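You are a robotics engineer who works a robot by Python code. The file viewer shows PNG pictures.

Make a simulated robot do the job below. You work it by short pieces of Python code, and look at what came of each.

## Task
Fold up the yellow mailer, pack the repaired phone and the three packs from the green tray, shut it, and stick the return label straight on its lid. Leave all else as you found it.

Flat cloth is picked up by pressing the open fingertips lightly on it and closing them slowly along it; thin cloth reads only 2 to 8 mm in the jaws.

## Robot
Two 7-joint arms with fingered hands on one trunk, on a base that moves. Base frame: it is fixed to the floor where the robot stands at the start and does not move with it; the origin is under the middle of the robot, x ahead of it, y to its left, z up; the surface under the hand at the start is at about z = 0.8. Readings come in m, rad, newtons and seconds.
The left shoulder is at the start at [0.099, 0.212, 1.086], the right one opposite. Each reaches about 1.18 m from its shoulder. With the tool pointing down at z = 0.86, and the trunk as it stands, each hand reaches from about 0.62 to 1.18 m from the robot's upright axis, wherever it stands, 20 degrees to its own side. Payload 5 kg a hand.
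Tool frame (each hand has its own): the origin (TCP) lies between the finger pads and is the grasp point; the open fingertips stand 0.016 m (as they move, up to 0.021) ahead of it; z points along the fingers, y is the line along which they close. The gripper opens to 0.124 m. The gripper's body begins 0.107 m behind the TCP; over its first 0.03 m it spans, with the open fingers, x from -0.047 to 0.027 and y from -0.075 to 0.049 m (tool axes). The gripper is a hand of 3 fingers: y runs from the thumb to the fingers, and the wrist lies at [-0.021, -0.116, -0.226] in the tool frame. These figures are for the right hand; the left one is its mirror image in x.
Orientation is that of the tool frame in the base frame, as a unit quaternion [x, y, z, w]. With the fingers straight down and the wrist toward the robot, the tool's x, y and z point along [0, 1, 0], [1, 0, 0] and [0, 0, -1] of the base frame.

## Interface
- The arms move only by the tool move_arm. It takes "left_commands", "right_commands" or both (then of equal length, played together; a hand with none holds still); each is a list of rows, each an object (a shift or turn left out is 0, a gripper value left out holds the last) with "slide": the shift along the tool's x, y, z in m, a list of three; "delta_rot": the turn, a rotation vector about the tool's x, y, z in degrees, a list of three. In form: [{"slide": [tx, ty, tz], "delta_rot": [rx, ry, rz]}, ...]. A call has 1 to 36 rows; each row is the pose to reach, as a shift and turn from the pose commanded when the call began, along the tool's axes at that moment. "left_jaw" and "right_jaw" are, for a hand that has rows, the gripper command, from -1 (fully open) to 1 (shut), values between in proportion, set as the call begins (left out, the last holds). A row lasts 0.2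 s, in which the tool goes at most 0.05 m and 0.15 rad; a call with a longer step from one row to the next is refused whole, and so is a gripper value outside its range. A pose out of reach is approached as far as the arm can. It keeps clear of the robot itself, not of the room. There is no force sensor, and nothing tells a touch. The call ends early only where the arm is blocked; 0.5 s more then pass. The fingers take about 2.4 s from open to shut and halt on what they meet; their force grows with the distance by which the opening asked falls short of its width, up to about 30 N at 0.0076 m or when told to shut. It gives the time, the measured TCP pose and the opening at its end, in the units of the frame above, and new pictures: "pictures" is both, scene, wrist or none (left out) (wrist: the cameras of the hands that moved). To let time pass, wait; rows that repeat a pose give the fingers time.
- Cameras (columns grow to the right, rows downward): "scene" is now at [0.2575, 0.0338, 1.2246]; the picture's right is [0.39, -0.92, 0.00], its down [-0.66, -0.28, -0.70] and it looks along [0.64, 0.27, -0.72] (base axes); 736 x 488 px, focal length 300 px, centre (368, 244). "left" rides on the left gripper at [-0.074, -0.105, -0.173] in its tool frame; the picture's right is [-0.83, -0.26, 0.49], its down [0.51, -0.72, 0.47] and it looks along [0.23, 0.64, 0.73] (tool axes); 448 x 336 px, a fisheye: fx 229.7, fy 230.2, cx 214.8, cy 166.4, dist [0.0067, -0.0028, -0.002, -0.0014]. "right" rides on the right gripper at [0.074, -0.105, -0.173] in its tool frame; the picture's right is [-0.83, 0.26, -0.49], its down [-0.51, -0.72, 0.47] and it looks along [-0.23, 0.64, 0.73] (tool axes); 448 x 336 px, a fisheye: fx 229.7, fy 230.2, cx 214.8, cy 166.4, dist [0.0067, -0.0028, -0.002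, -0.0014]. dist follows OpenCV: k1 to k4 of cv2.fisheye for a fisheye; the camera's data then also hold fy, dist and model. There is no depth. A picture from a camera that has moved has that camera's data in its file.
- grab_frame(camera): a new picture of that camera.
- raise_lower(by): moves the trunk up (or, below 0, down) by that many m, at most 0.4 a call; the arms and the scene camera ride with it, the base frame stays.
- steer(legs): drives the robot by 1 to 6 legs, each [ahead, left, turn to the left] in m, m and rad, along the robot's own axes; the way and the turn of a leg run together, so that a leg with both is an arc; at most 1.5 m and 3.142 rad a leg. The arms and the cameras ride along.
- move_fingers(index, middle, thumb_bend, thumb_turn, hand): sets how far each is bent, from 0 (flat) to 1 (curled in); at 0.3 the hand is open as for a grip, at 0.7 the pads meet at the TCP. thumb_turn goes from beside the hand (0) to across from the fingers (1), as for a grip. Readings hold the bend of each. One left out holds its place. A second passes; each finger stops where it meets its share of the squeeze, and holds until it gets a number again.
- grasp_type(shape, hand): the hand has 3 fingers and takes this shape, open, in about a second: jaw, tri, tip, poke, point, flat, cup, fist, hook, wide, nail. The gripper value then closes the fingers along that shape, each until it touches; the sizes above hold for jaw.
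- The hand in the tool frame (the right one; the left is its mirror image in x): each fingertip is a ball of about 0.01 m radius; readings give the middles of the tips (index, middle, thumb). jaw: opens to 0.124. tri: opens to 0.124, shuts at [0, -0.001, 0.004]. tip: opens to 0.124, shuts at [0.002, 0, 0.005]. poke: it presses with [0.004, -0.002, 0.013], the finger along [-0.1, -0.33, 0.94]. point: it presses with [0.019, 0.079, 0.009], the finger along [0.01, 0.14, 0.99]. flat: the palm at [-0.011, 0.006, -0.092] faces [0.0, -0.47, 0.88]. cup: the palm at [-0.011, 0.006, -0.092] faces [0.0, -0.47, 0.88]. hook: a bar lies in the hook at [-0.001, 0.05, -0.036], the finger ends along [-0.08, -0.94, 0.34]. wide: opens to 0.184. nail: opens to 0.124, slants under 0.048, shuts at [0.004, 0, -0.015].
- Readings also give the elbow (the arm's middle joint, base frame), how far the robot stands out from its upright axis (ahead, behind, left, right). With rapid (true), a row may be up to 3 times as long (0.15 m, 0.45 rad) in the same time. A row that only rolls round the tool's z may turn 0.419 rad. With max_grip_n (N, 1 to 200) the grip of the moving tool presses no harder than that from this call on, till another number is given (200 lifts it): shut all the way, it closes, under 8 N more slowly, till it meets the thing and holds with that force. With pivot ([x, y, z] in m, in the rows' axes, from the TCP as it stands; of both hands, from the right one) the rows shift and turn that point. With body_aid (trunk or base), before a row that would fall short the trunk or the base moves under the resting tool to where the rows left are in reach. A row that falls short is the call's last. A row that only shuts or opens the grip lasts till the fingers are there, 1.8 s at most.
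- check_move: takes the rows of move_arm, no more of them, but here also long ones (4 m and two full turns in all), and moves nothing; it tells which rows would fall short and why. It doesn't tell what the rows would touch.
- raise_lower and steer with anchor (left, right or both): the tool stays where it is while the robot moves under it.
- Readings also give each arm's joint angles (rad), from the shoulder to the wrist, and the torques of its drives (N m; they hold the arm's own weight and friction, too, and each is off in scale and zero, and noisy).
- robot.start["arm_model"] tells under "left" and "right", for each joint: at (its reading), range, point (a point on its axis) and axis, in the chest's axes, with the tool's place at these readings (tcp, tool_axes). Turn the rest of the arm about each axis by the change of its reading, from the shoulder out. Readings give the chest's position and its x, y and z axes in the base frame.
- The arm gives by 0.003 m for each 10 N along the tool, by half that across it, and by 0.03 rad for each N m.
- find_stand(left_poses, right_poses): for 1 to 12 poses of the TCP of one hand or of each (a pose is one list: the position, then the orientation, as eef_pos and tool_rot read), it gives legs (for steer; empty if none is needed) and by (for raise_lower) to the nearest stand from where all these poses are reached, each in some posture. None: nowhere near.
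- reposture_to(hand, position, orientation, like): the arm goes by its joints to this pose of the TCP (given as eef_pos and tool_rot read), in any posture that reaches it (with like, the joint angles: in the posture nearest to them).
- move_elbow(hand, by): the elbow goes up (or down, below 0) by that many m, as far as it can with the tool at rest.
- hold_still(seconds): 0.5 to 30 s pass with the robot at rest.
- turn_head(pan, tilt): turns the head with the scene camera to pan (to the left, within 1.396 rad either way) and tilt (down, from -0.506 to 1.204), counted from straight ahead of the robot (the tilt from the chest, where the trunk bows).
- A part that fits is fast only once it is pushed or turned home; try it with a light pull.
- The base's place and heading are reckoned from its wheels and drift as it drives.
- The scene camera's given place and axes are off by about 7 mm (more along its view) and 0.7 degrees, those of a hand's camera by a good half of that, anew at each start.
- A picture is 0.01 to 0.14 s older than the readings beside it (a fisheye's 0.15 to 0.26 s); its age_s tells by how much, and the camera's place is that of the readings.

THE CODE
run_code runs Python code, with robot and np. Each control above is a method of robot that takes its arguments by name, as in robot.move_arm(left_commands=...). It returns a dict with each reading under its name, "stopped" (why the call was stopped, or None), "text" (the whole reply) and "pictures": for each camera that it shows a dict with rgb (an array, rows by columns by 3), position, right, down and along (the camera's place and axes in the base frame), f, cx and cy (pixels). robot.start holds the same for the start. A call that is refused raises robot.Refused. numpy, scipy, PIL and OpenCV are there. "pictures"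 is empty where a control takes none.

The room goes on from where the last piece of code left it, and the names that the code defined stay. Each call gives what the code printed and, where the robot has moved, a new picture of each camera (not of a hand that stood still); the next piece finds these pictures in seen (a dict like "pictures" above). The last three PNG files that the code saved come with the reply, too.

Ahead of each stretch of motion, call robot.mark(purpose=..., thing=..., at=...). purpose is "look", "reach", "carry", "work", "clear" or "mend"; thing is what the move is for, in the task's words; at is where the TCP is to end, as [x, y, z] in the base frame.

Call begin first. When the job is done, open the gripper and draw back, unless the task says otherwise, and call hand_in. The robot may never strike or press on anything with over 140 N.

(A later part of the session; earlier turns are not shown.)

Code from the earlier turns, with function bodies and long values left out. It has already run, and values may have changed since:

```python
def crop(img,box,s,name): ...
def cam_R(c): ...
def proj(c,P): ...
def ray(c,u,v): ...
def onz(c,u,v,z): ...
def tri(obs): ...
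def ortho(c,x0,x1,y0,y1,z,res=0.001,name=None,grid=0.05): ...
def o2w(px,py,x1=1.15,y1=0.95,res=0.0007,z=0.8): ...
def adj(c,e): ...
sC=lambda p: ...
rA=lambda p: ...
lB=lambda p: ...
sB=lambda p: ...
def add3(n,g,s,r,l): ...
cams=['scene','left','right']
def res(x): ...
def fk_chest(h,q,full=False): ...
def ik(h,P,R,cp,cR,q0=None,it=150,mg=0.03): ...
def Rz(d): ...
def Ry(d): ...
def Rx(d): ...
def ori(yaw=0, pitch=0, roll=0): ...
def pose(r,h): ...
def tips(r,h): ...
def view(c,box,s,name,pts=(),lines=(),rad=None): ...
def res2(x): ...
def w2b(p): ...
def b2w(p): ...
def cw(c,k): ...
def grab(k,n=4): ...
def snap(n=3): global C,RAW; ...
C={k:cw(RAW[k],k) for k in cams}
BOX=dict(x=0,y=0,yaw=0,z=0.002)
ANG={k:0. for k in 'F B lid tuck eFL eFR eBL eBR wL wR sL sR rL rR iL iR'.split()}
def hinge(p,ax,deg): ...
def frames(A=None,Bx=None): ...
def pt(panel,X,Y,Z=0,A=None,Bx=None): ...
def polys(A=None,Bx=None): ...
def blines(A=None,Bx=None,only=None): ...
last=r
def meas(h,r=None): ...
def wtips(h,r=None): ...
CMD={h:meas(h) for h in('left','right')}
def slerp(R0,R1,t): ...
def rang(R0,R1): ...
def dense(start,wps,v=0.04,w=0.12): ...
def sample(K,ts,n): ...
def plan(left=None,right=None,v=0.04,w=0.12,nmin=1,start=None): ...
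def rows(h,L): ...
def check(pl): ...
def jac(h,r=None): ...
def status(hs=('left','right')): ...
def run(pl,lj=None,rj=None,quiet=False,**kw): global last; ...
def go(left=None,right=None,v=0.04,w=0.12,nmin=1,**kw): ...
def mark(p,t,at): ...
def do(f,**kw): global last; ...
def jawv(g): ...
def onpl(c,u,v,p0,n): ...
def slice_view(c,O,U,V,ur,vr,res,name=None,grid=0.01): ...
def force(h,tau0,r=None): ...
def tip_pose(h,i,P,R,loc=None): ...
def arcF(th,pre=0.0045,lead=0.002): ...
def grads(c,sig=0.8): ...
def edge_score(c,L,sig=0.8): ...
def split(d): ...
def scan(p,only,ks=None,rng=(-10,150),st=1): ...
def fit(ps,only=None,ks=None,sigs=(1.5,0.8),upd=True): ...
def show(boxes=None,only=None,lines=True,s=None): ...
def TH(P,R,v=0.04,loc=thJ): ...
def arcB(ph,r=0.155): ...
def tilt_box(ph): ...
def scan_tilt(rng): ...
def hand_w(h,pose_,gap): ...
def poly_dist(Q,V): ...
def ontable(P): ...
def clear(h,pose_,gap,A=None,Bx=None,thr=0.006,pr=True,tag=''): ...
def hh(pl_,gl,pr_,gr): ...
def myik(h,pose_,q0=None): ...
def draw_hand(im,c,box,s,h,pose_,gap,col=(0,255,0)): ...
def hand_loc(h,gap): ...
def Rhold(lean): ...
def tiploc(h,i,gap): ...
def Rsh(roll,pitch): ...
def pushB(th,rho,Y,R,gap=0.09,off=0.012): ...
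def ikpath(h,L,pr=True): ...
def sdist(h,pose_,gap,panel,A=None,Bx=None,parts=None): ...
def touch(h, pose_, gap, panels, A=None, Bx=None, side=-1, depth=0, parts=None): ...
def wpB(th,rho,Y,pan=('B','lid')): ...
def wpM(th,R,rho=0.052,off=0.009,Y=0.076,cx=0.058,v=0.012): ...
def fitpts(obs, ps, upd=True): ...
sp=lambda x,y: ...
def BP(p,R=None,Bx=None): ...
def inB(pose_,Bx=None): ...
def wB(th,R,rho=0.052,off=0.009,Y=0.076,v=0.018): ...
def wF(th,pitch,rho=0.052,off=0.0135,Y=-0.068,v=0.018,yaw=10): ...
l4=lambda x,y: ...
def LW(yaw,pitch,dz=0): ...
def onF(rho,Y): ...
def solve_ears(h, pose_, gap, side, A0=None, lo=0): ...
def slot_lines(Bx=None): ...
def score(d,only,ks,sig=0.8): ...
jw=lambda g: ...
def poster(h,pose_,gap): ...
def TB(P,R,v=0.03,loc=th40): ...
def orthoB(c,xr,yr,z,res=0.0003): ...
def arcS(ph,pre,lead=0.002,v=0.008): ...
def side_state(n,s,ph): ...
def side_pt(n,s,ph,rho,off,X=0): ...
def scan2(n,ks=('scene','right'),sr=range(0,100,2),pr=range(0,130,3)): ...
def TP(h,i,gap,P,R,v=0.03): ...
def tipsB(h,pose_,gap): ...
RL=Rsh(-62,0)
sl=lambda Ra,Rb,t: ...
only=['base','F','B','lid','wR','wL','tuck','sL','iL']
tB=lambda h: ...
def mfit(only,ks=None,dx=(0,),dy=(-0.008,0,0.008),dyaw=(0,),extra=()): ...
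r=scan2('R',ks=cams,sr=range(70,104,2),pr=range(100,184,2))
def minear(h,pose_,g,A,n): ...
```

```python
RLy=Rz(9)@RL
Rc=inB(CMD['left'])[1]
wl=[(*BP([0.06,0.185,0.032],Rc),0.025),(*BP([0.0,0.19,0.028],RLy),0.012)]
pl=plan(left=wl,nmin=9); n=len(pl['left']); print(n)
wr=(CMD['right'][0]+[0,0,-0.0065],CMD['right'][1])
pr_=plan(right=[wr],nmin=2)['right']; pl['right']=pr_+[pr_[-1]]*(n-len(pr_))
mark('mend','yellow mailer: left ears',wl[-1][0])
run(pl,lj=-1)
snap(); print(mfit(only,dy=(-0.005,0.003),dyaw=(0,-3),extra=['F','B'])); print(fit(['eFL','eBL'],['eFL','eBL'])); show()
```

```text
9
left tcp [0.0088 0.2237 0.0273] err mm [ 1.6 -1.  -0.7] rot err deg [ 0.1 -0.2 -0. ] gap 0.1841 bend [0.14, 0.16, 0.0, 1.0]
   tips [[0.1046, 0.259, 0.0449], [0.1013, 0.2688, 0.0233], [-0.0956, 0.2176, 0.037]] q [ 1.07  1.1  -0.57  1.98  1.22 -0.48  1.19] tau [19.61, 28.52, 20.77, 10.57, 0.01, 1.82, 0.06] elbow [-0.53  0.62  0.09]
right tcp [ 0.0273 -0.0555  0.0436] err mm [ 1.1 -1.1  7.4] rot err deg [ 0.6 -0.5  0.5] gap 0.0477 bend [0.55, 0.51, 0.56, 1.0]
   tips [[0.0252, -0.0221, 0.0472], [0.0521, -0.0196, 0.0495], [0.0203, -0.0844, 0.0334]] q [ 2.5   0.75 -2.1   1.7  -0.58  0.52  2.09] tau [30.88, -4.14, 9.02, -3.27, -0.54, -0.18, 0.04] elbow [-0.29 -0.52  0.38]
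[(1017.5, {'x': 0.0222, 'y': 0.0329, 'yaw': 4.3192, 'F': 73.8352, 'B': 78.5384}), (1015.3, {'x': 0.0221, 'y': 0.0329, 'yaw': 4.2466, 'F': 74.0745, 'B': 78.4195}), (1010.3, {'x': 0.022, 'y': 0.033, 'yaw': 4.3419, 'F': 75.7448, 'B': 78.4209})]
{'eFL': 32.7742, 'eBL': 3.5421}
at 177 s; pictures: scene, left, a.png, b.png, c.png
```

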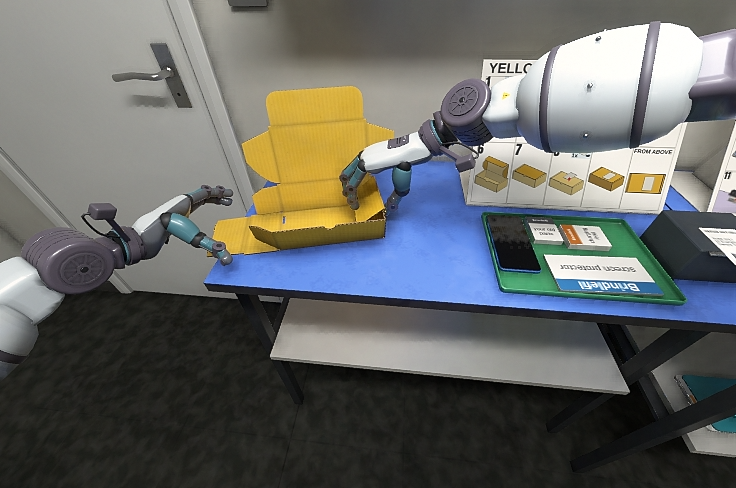

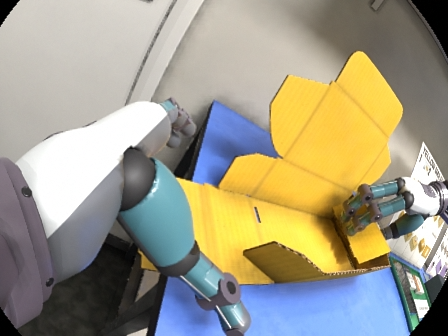

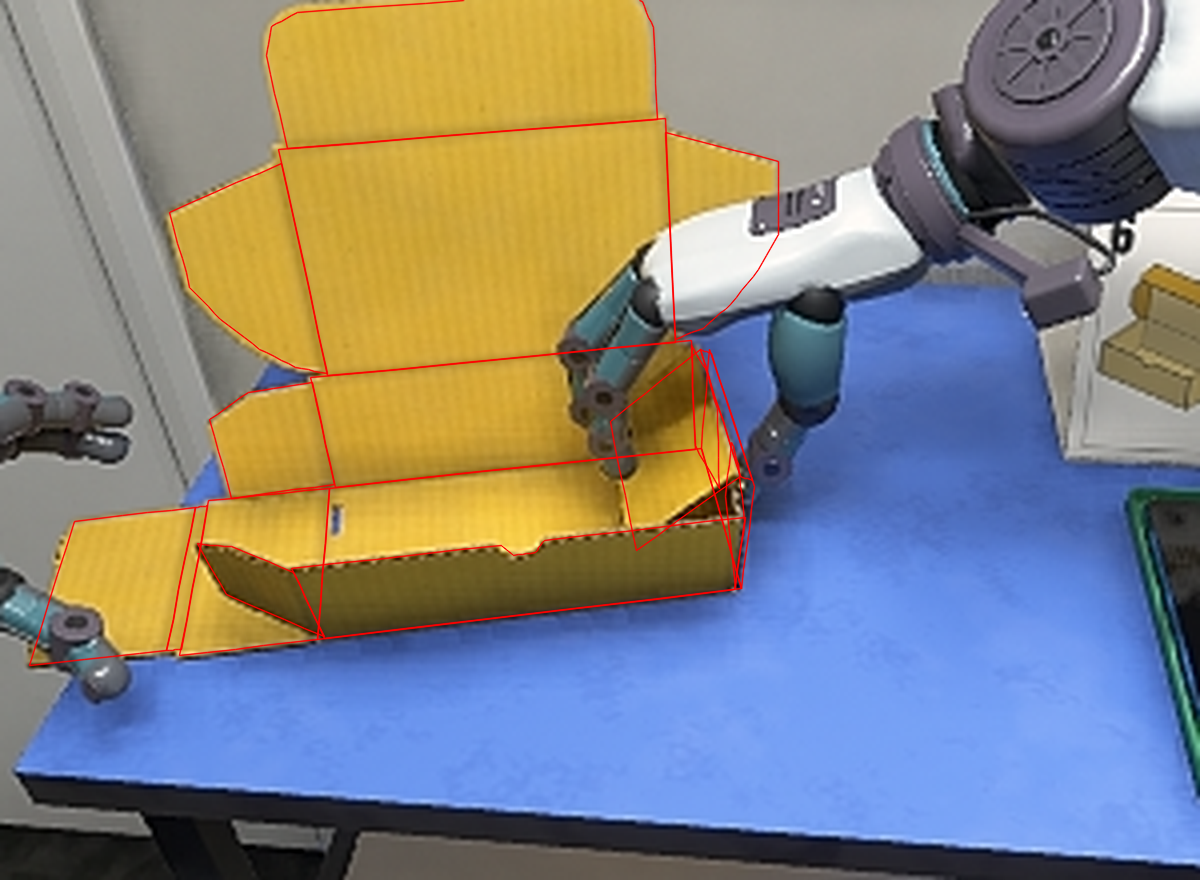

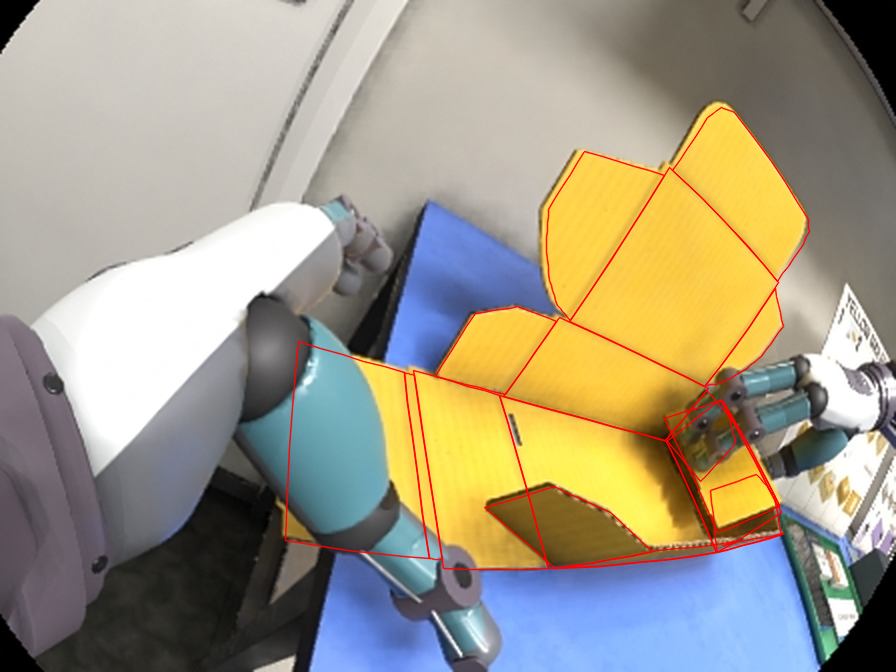

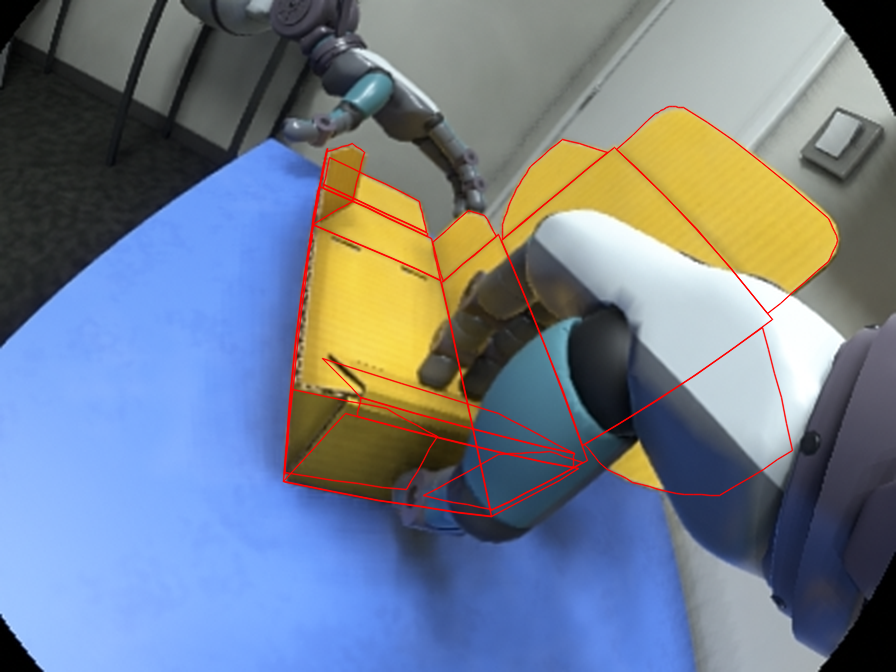

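```python
BOX['y']=0.034
w1=BP([0.012,0.129,0.026],RLy)
mark('work','yellow mailer: left ears',w1[0])
go(left=[(*w1,0.03)],quiet=True)
go(left=[BP([0.008,0.128,0.026],RLy)],lj=jw(0.09),nmin=5)
snap(); print(mfit(only,dy=(0,),dyaw=(0,3,6),extra=['F','B']))
ANG.update(eFL=60,eBL=40); print(scan('eFL',['eFL']),scan('eBL',['eBL'])); print(fit(['eFL','eBL'],['eFL','eBL'],sigs=(3,1.5,.8))); show(); print(tB('left'))
```

```text
left tcp [0.0202 0.1638 0.0258] err mm [-0.3  1.5 -0.2] rot err deg [ 0.1 -0.5 -0.7] gap 0.103 bend [0.42, 0.4, 0.37, 0.99]
   tips [[0.07, 0.164, 0.0294], [0.0739, 0.1785, 0.0109], [-0.0463, 0.1485, 0.0224]] q [ 1.11  0.96 -0.58  1.99  1.03 -0.57  1.3 ] tau [20.46, 21.69, 15.59, 12.04, 0.14, 1.21, 0.41] elbow [-0.5   0.59  0.04]
[(1055.6, {'x': 0.0214, 'y': 0.0334, 'yaw': 4.3403, 'F': 75.767, 'B': 90.7797}), (1055.1, {'x': 0.0219, 'y': 0.0332, 'yaw': 4.5665, 'F': 75.1806, 'B': 90.9847}), (1051.6, {'x': 0.0213, 'y': 0.0353, 'yaw': 4.5255, 'F': 75.8671, 'B': 90.7776})]
{'scene': (15.0, 8.2), 'left': (76.0, 23.6), 'right': (7.0, 11.6)} {'scene': (51.0, 13.5), 'left': (49.0, 13.2), 'right': (48.0, 6.4)}
{'eFL': 77.5893, 'eBL': 49.3932}
[[ 0.0583  0.1265  0.0294]
 [ 0.0633  0.1407  0.0109]
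 [-0.0588  0.1199  0.0224]]
at 181 s; pictures: scene, left, a.png, b.png, c.png
```

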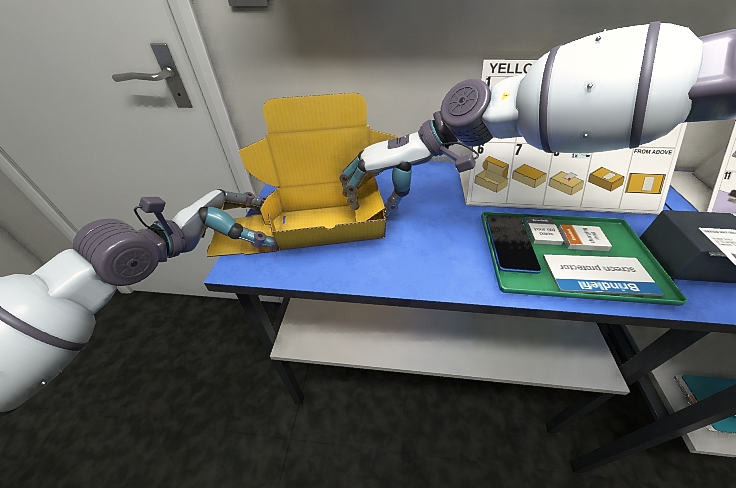

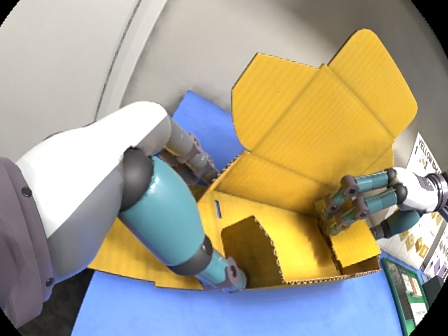

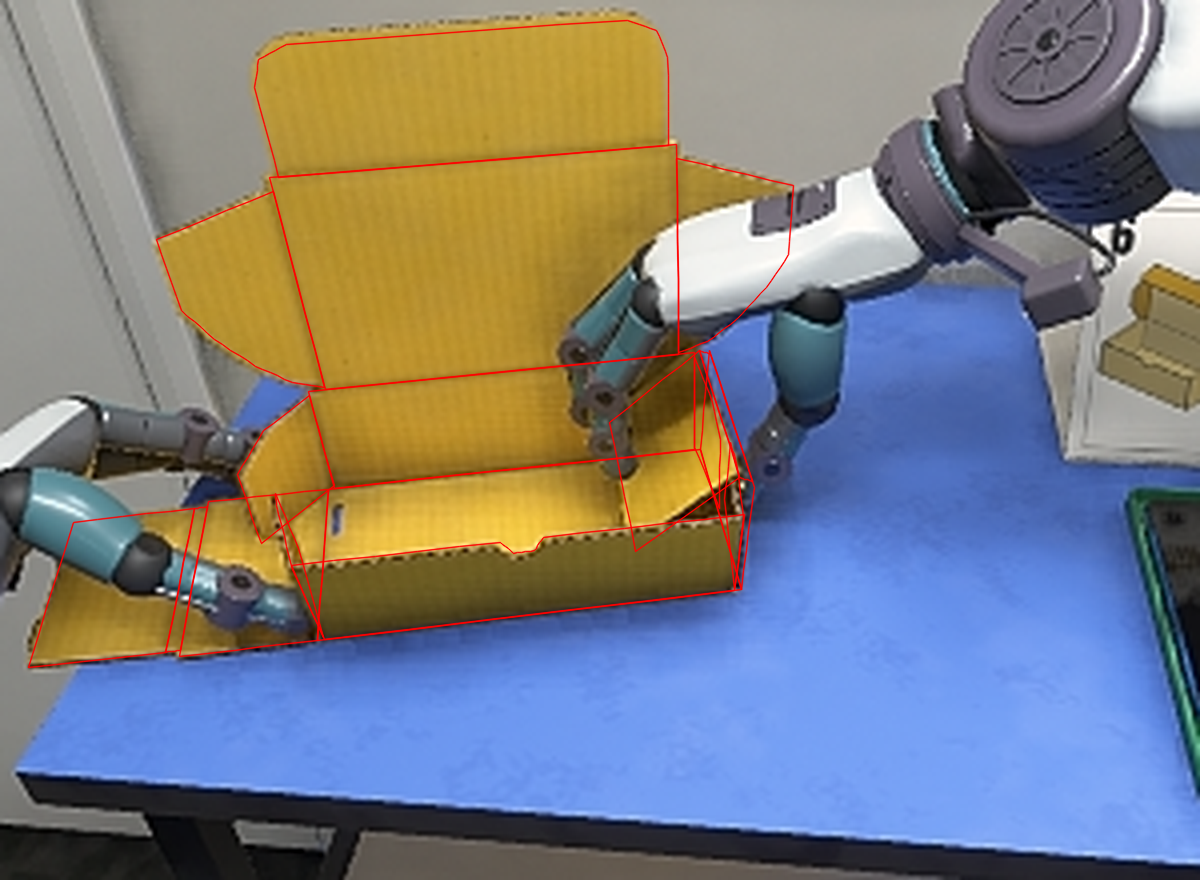

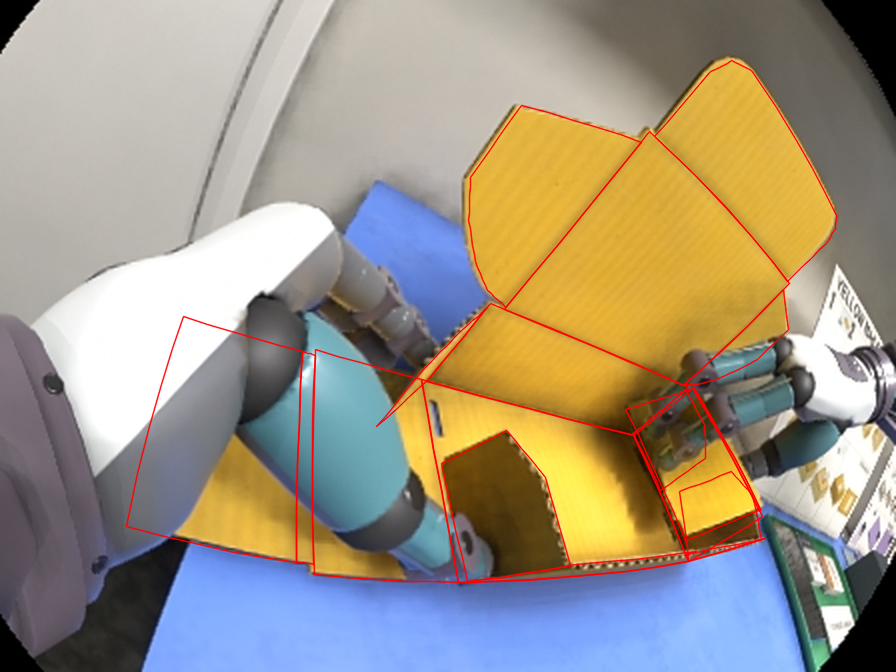

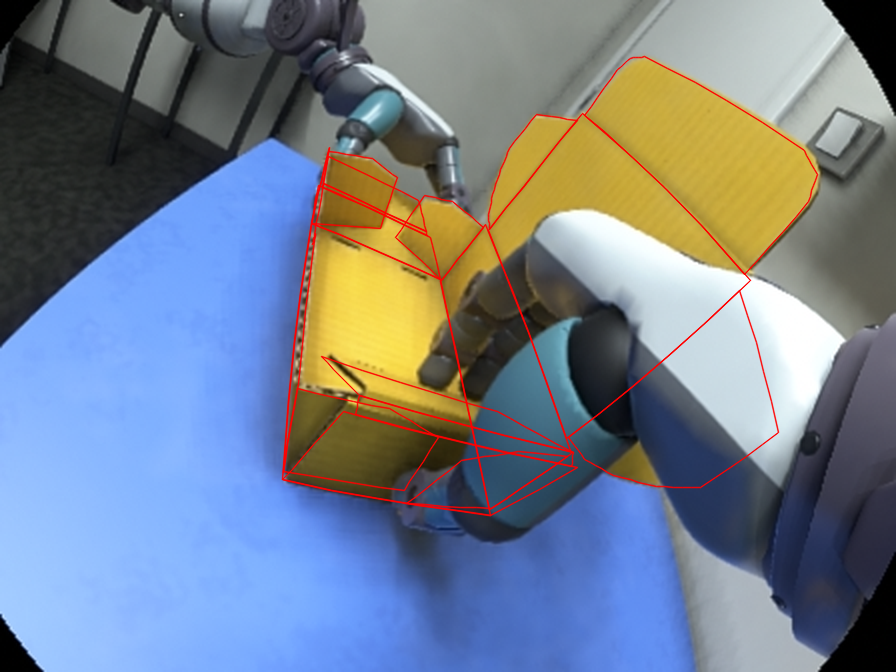

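```python
w1=BP([0.0,0.130,0.026],Rz(3)@RL); w2=BP([-0.002,0.088,0.026],RL)
mark('work','yellow mailer: left ears',w2[0])
go(left=[w1],lj=jw(0.036),nmin=5)
print(tB('left'))
if last['left_finger_gap']<0.05: go(left=[(*w2,0.015)])
snap(); print(mfit(only,dy=(0,),dyaw=(0,3),extra=['F','B']))
ANG.update(eFL=125,eBL=125); print(scan('eFL',['eFL']),scan('eBL',['eBL'])); print(fit(['eFL','eBL'],['eFL','eBL'],sigs=(3,1.5,.8))); show(); print(tB('left'))
```

```text
left tcp [0.0144 0.1646 0.0265] err mm [2.8 1.6 0.5] rot err deg [-0.1 -0.3  0.5] gap 0.0716 bend [0.47, 0.48, 0.56, 1.0]
   tips [[0.0571, 0.1595, 0.029], [0.0572, 0.1742, 0.0114], [-0.024, 0.1545, 0.0239]] q [ 1.16  1.01 -0.64  1.96  1.25 -0.53  1.12] tau [19.78, 20.56, 15.15, 15.34, 0.76, 0.94, 0.25] elbow [-0.5   0.59  0.07]
[[ 0.0452  0.1231  0.029 ]
 [ 0.0464  0.1377  0.0114]
 [-0.0361  0.1242  0.0239]]
[(1042.9, {'x': 0.0132, 'y': 0.0283, 'yaw': 9.5823, 'F': 75.4462, 'B': 89.9052}), (1041.5, {'x': 0.0131, 'y': 0.0284, 'yaw': 9.4093, 'F': 75.612, 'B': 90.4329})]
{'scene': (77.0, 13.9), 'left': (75.0, 24.8), 'right': (3.0, 10.6)} {'scene': (37.0, 14.2), 'left': (34.0, 10.1), 'right': (34.0, 12.2)}
{'eFL': 76.1115, 'eBL': 34.0208}
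[[ 0.0652  0.1221  0.029 ]
 [ 0.0677  0.1365  0.0114]
 [-0.0157  0.1306  0.0239]]
at 182 s; pictures: scene, left, a.png, b.png, c.png
```

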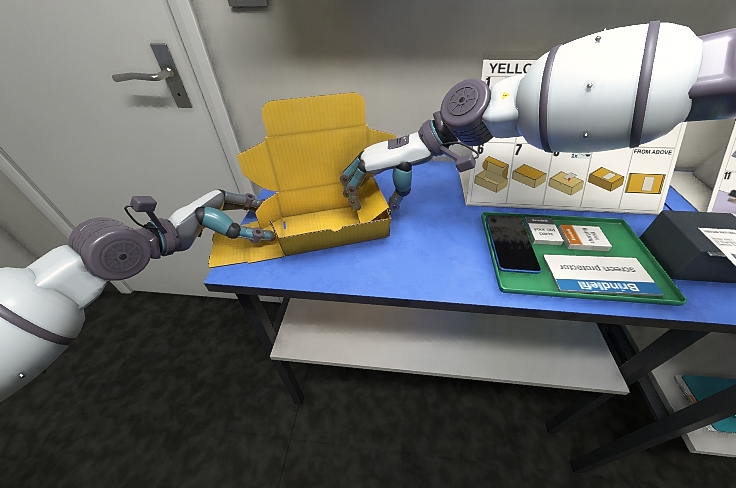

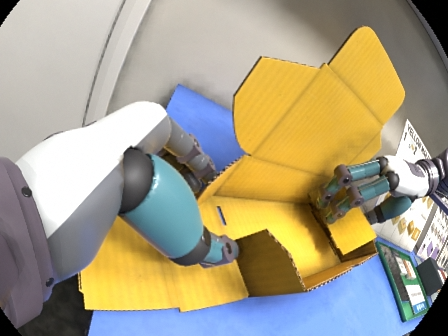

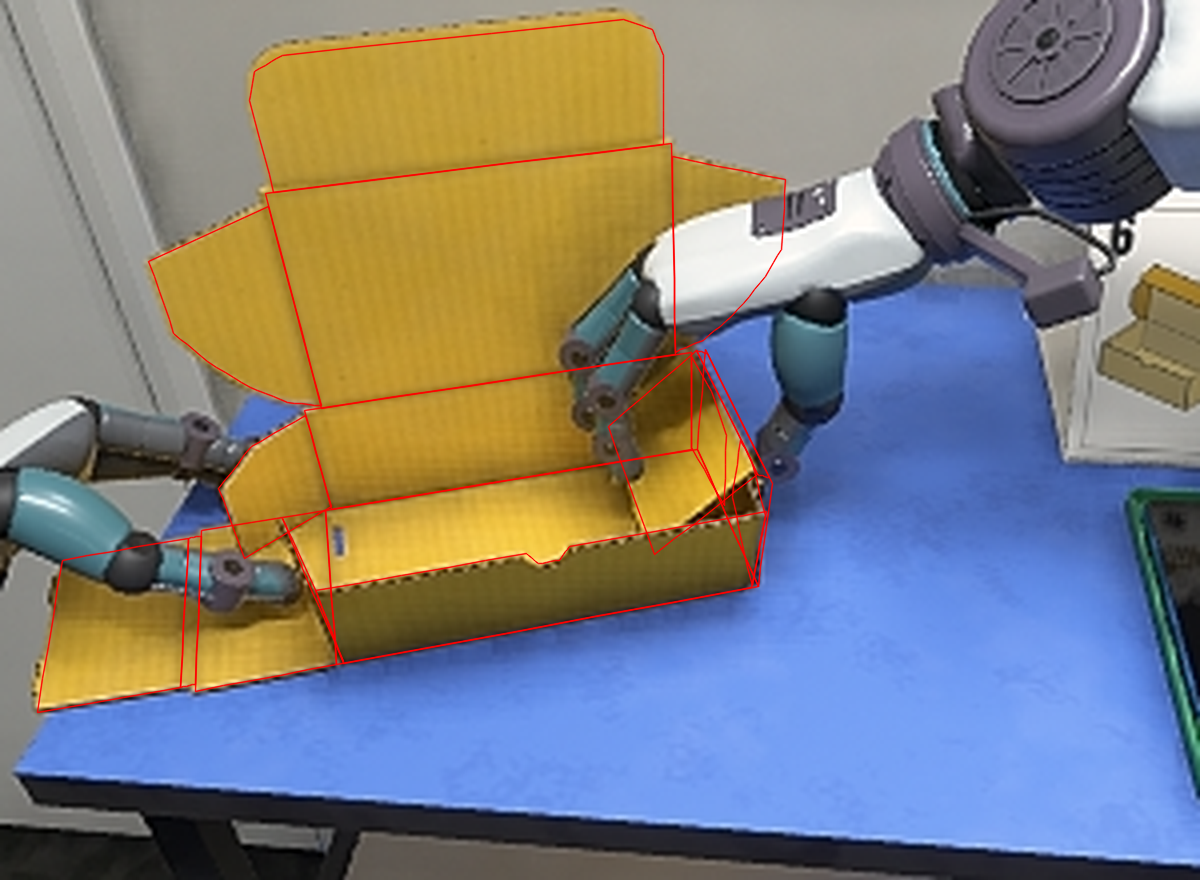

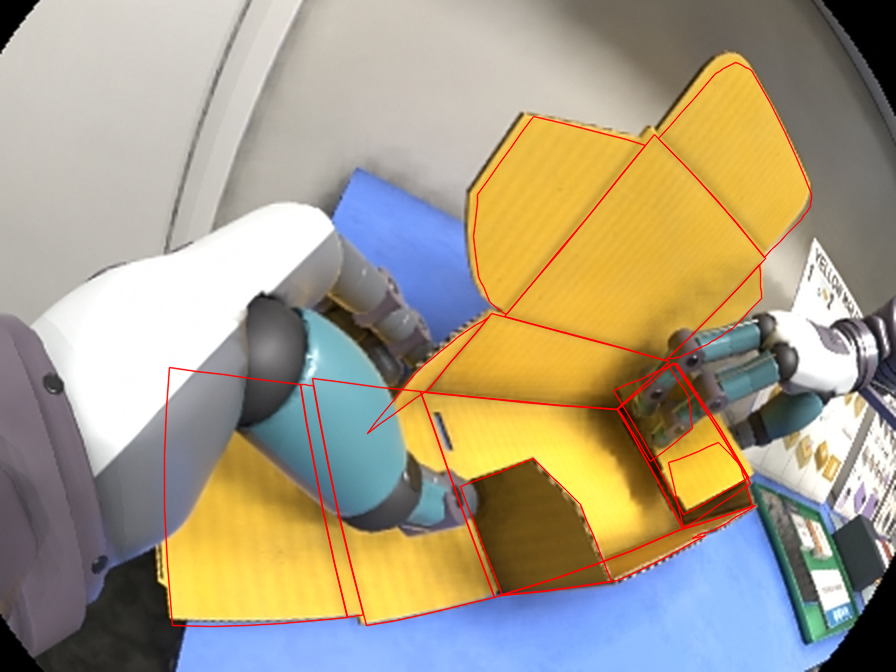

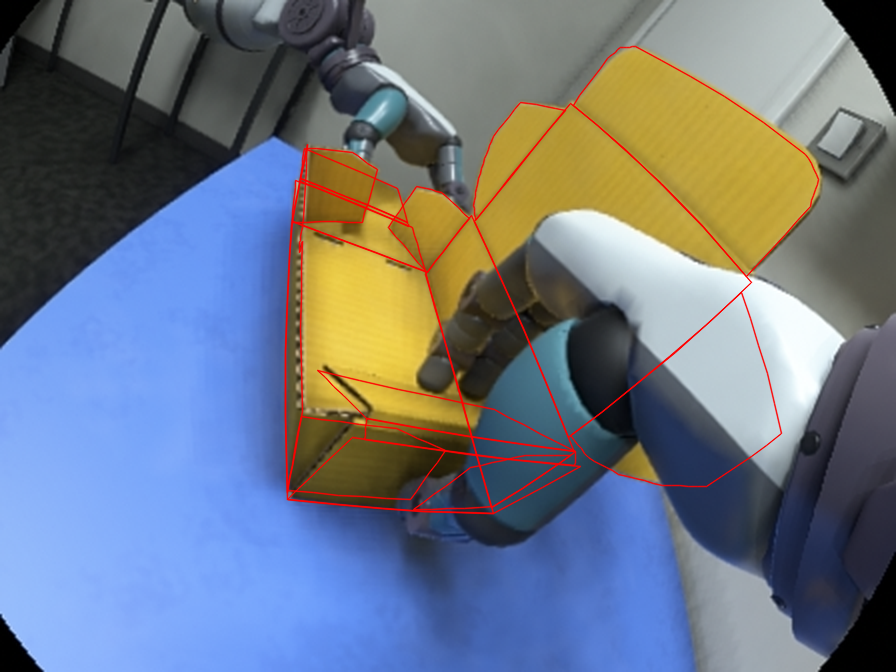

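```python
print(tB('right')); pB=inB(CMD['left']); print(pB[0])
w1=BP([pB[0][0]-0.011,0.133,0.034],RL)
mark('work','yellow mailer: left ears',w1[0])
pl=plan(left=[w1],nmin=3); pl['left']+= [pl['left'][-1]]*2
run(pl,lj=jw(0.032))
snap(); print(mfit(only,dy=(0,),dyaw=(0,3),extra=['F','B']))
ANG.update(eFL=70,eBL=60); print(scan('eFL',['eFL']),scan('eBL',['eBL'])); print(fit(['eFL','eBL'],['eFL','eBL'],sigs=(3,1.5,.8))); show(); print(tB('left'))
```

```text
[[ 0.0027 -0.0548  0.047 ]
 [ 0.0289 -0.0538  0.0493]
 [-0.0079 -0.1175  0.0328]]
[0.0208 0.1331 0.026 ]
left tcp [0.0009 0.1602 0.033 ] err mm [ 0.2 -0.9 -1. ] rot err deg [-0.2 -0.   0.3] gap 0.0322 bend [0.69, 0.66, 0.59, 1.0]
   tips [[0.0181, 0.1573, 0.0388], [0.0191, 0.1677, 0.0184], [-0.017, 0.1558, 0.0335]] q [ 1.12  1.01 -0.61  2.01  1.13 -0.55  1.25] tau [21.02, 22.24, 18.59, 12.96, 0.33, 1.91, 0.18] elbow [-0.5   0.6   0.06]
[(849.3, {'x': 0.013, 'y': 0.0278, 'yaw': 10.0376, 'F': 75.5383, 'B': 87.2254}), (831.7, {'x': 0.0122, 'y': 0.0313, 'yaw': 10.1914, 'F': 75.7775, 'B': 87.1632})]
{'scene': (30.0, 11.9), 'left': (31.0, 21.6), 'right': (3.0, 11.0)} {'scene': (84.0, 13.4), 'left': (77.0, 16.8), 'right': (98.0, 7.6)}
{'eFL': 73.1642, 'eBL': 79.2049}
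[[ 0.0276  0.1267  0.0388]
 [ 0.0304  0.1367  0.0184]
 [-0.0072  0.1313  0.0335]]
at 184 s; pictures: scene, left, a.png, b.png, c.png
```

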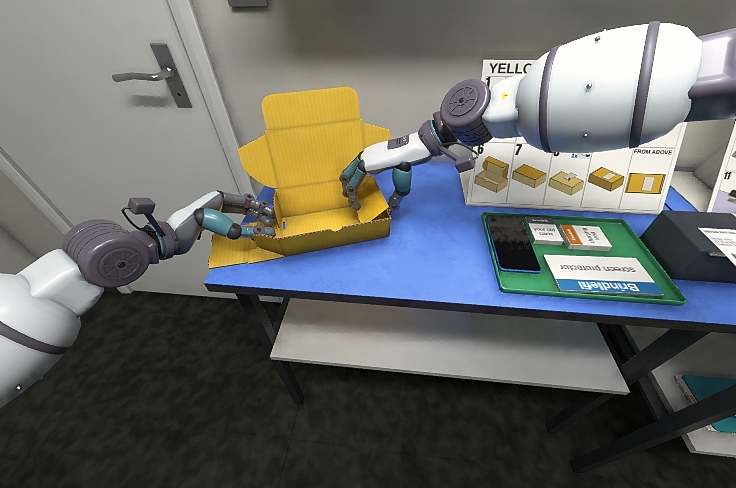

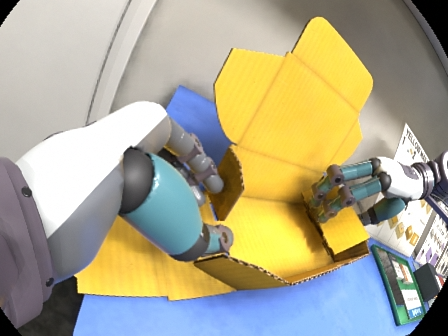

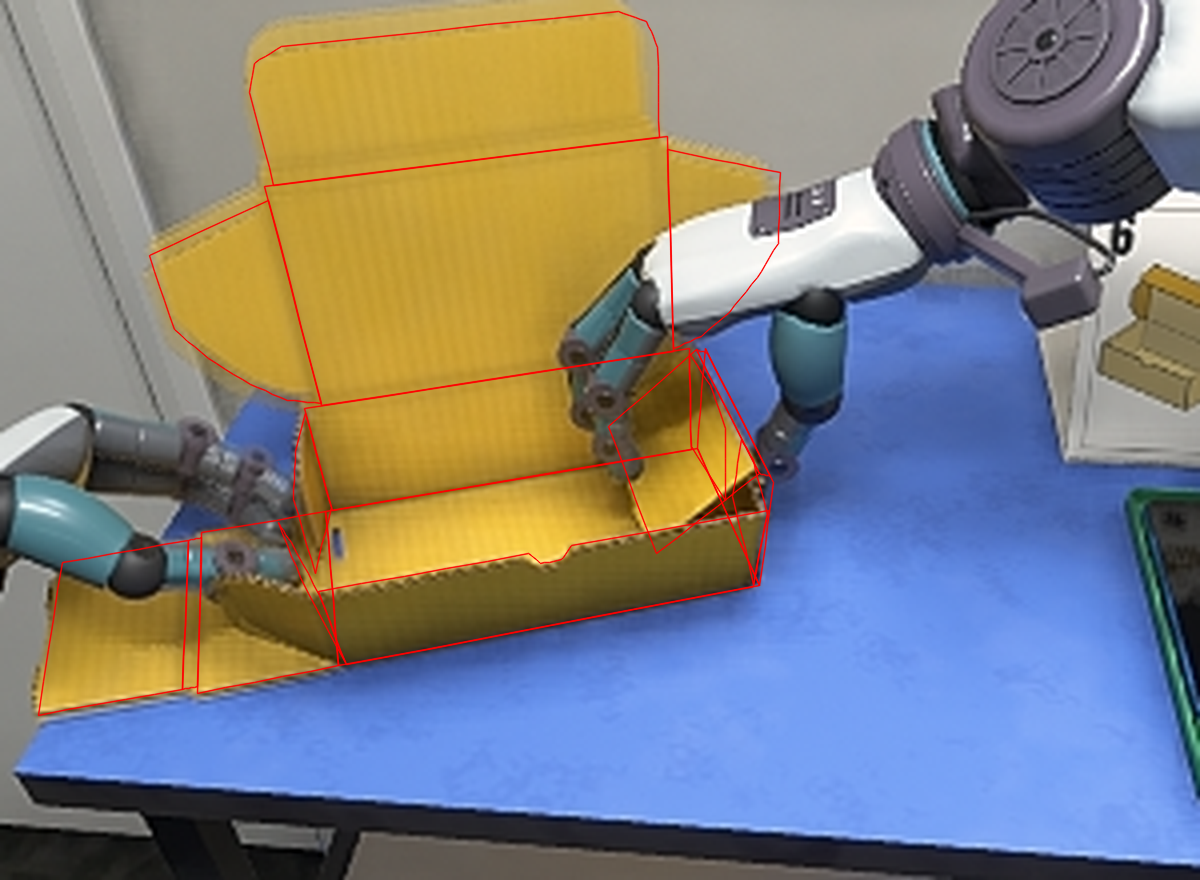

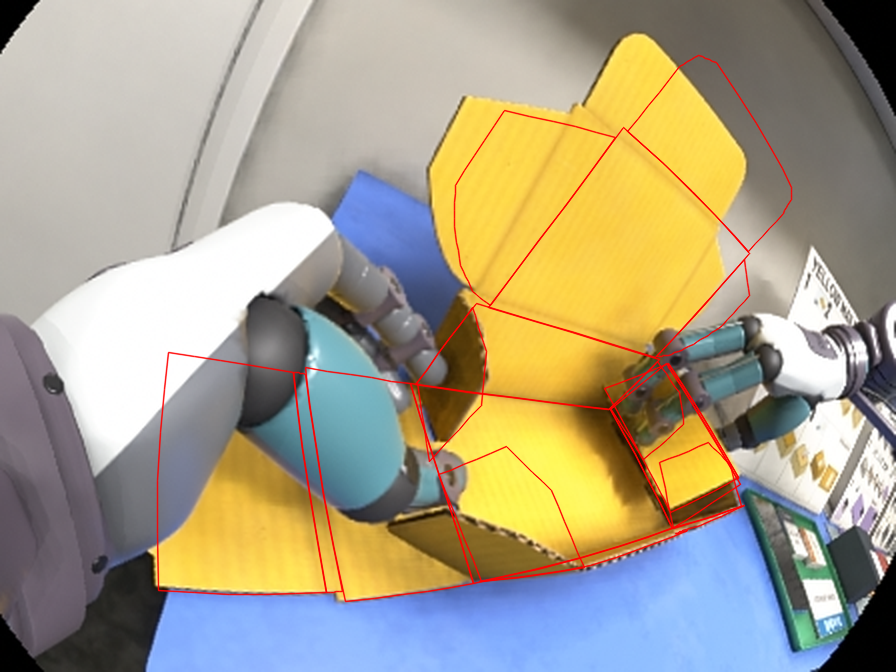

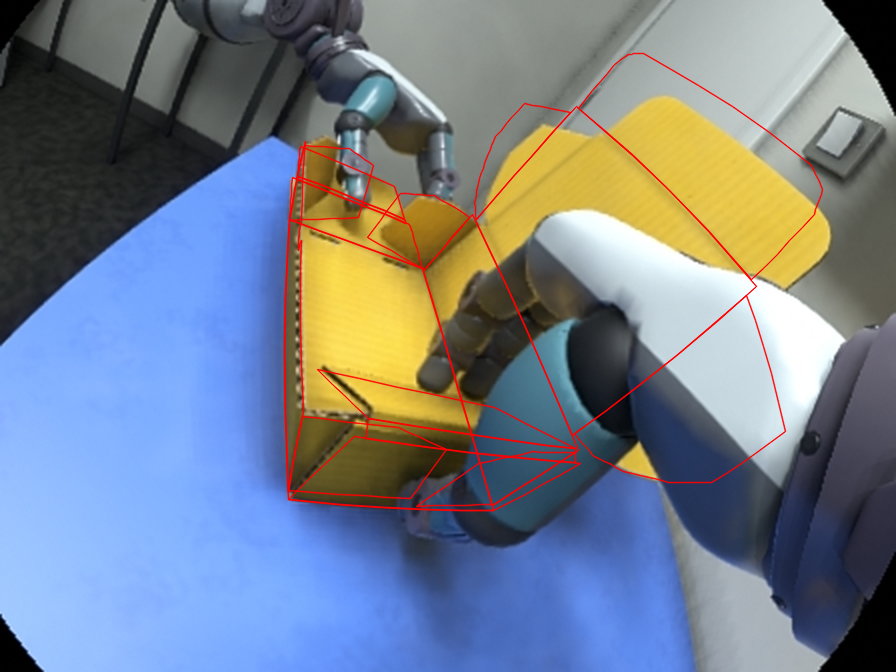

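```python
r=robot.grab_frame(camera='left'); print(list(r.keys()))
ANG.update(B=80,eFL=31)
snap(); print(mfit(only,dy=(0,0.004),dyaw=(0,),extra=['F','B']))
print(scan('eFL',['eFL']),scan('eBL',['eBL'])); print(fit(['eFL','eBL'],['eFL','eBL'],sigs=(3,1.5,.8))); 
view(C['scene'],(200,90,500,310),4,'a.png',pts=wtips('left'),lines=blines(),rad=0.01)
view(C['left'],(0,0,448,336),3,'b.png',pts=wtips('left'),lines=blines(),rad=0.01)
print(last['text'])
```

```text
['stopped', 'text', 'taken', 'pictures']
[(1021.9, {'x': 0.012, 'y': 0.0316, 'yaw': 9.9235, 'F': 75.8575, 'B': 76.4806}), (1018.3, {'x': 0.0131, 'y': 0.028, 'yaw': 10.0453, 'F': 75.303, 'B': 76.442})]
{'scene': (33.0, 13.3), 'left': (33.0, 23.3), 'right': (3.0, 10.6)} {'scene': (91.0, 12.3), 'left': (85.0, 25.2), 'right': (95.0, 11.5)}
{'eFL': 32.5441, 'eBL': 86.0502}
clock: 183.6
left_eef_pos: [0.5841, 0.6784, 0.833]
left_tool_rot: [0.406, 0.754, -0.245, 0.455]
left_finger_gap: 0.0322
left_shape: wide
left_bend: [0.69, 0.66, 0.59, 1.0]
left_fingertips: [[-0.0078, 0.0164, 0.0024], [0.0149, 0.0192, 0.003], [-0.001, -0.0184, 0.0009]]
left_joint angles: [1.121, 1.014, -0.606, 2.014, 1.126, -0.548, 1.248]
left_joint torques: [21.02, 22.24, 18.59, 12.96, 0.33, 1.91, 0.18]
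left_elbow: [-0.0562, 0.8825, 0.8614]
right_eef_pos: [0.6948, 0.491, 0.8438]
right_tool_rot: [-0.096, 0.987, 0.125, -0.009]
right_finger_gap: 0.0501
right_shape: wide
right_bend: [0.58, 0.5, 0.54, 1.0]
right_fingertips: [[0.009, 0.029, 0.0042], [-0.0149, 0.04, 0.0048], [-0.0046, -0.0346, 0.0026]]
right_joint angles: [2.498, 0.75, -2.107, 1.696, -0.585, 0.527, 2.091]
right_joint torques: [31.9, -5.67, 10.79, -3.12, -0.01, -0.98, 0.02]
right_elbow: [0.5937, -0.0575, 1.1785]
left joints allow a turn about the tool's z of: [0.175, -2.269]
trunk travel left (down, up): [-0.275, 0.288]
robot x, y, heading: [-0.0357, 0.223, 0.427]
stands out: [0.824, 0.298, 0.704, 0.611]
chest position: [0.0369, 0.255, 1.0976]
chest axes: [[0.7365, 0.3329, -0.5888], [-0.4118, 0.9113, 0.0002], [0.5366, 0.2423, 0.8083]]
head pan, tilt: [-0.101, 0.798]
at 184 s; pictures: a.png, b.png
```

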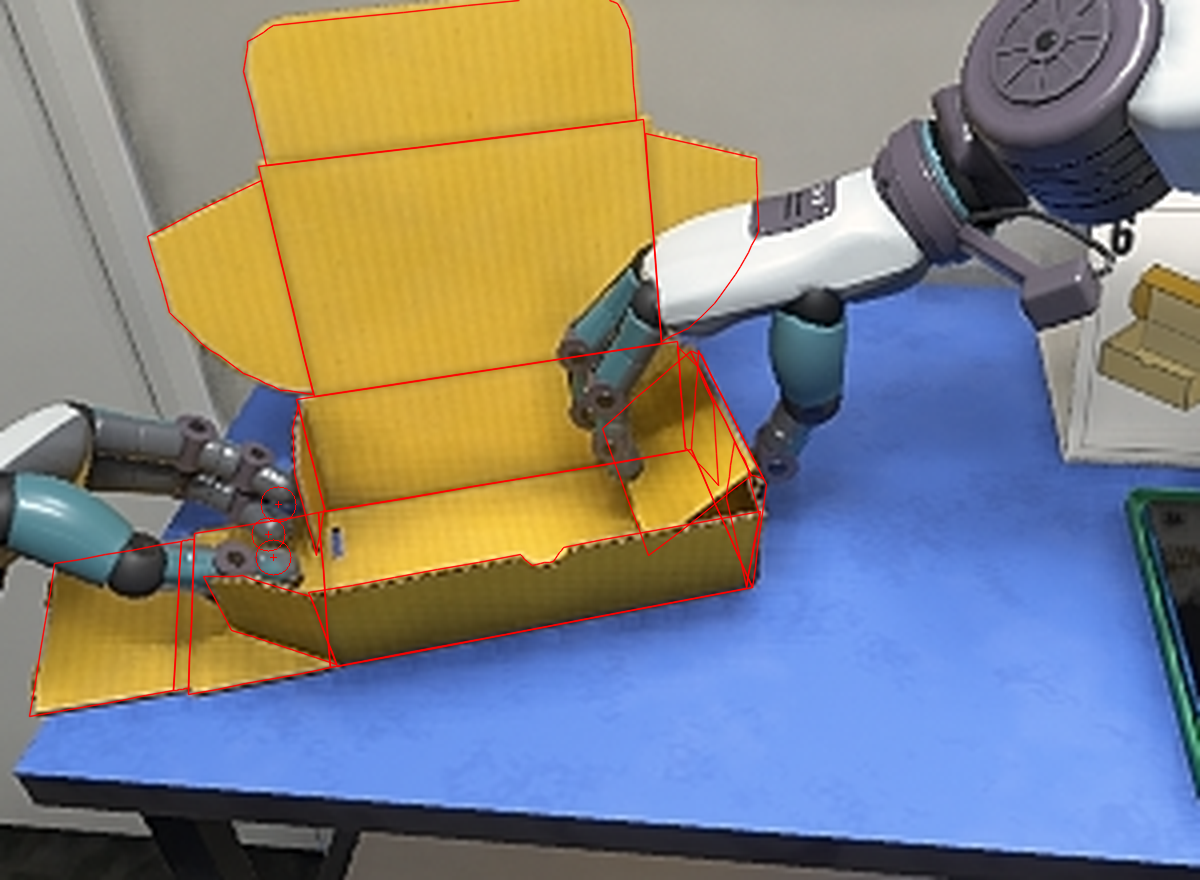

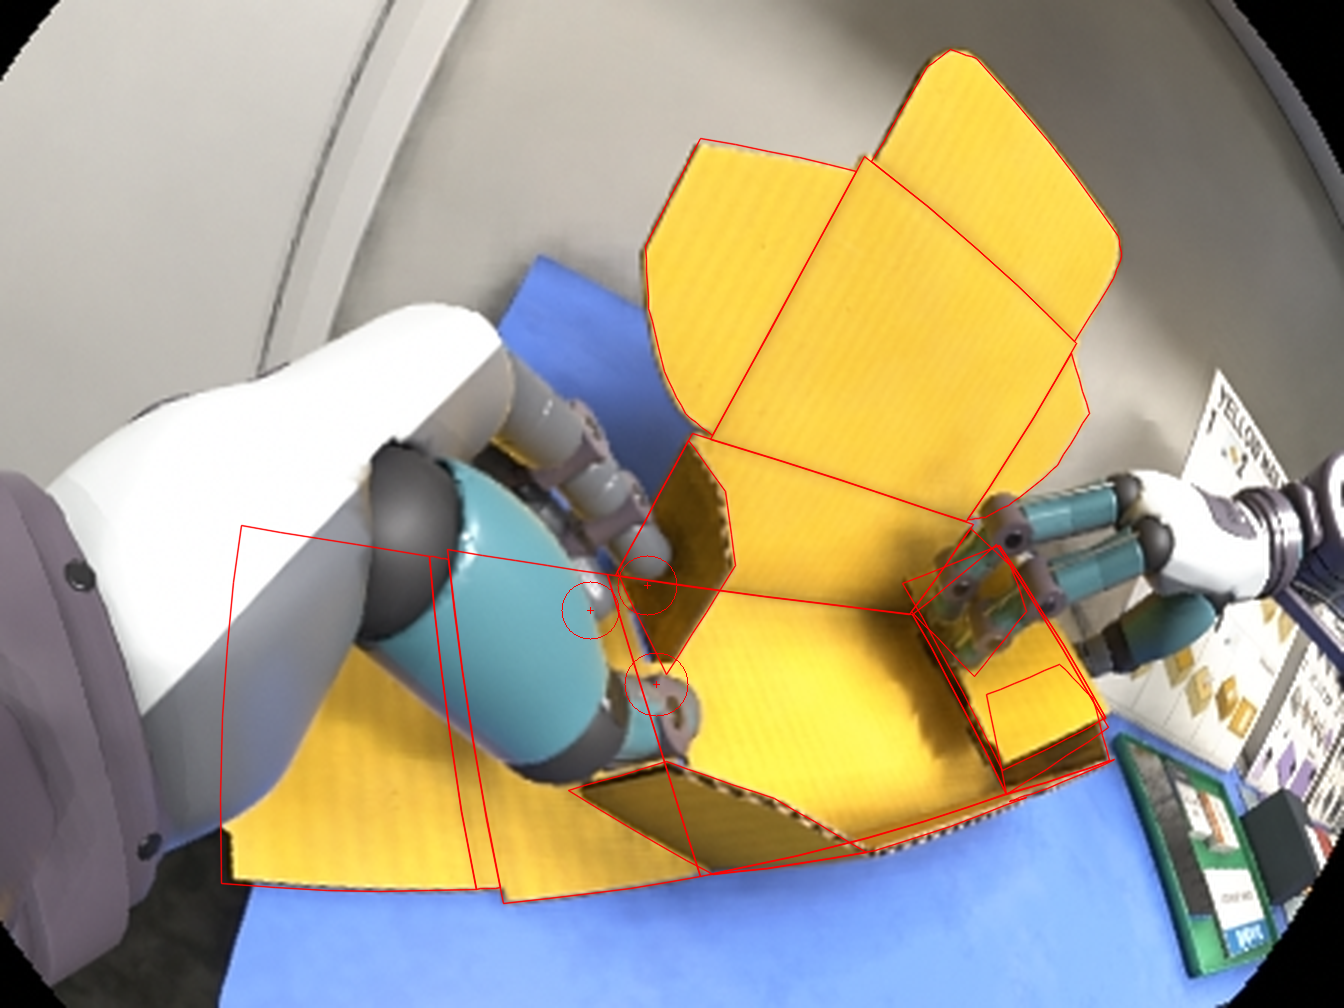

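```python
BOX['y']=0.030
zz=0.035
wl=[(*BP([0.014,0.175,zz],RL),0.025),(*BP([0.0,0.178,zz],RL),0.007),(*BP([0.0,0.138,zz],RL),0.02)]
mark('mend','yellow mailer: left ears',wl[-1][0])
go(left=wl,lj=jw(0.088))
snap(); print(mfit(only,dy=(0,),dyaw=(0,),extra=['F','B']))
ANG.update(eFL=45,eBL=45); print(scan('eFL',['eFL']),scan('eBL',['eBL'])); print(fit(['eFL','eBL'],['eFL','eBL'],sigs=(3,1.5,.8))); show(); print(tB('left'))
```

```text
left tcp [-0.0116  0.1662  0.0358] err mm [0.1 0.3 0.8] rot err deg [-0.2 -0.2  0.2] gap 0.0887 bend [0.41, 0.42, 0.41, 0.99]
   tips [[0.0433, 0.1672, 0.0413], [0.0405, 0.1782, 0.0197], [-0.0651, 0.1535, 0.033]] q [ 1.08  1.04 -0.58  2.05  1.11 -0.54  1.27] tau [19.65, 23.4, 19.46, 12.82, -0.09, 1.9, 0.18] elbow [-0.52  0.6   0.06]
[(1057.5, {'x': 0.0122, 'y': 0.0302, 'yaw': 10.223, 'F': 76.1198, 'B': 76.6315})]
{'scene': (45.0, 19.7), 'left': (-1.0, 17.2), 'right': (4.0, 15.5)} {'scene': (58.0, 17.1), 'left': (56.0, 18.5), 'right': (85.0, 5.1)}
{'eFL': 44.1035, 'eBL': 56.6458}
[[ 0.0549  0.1293  0.0413]
 [ 0.0541  0.1406  0.0197]
 [-0.0542  0.135   0.033 ]]
at 186 s; pictures: scene, left, a.png, b.png, c.png
```

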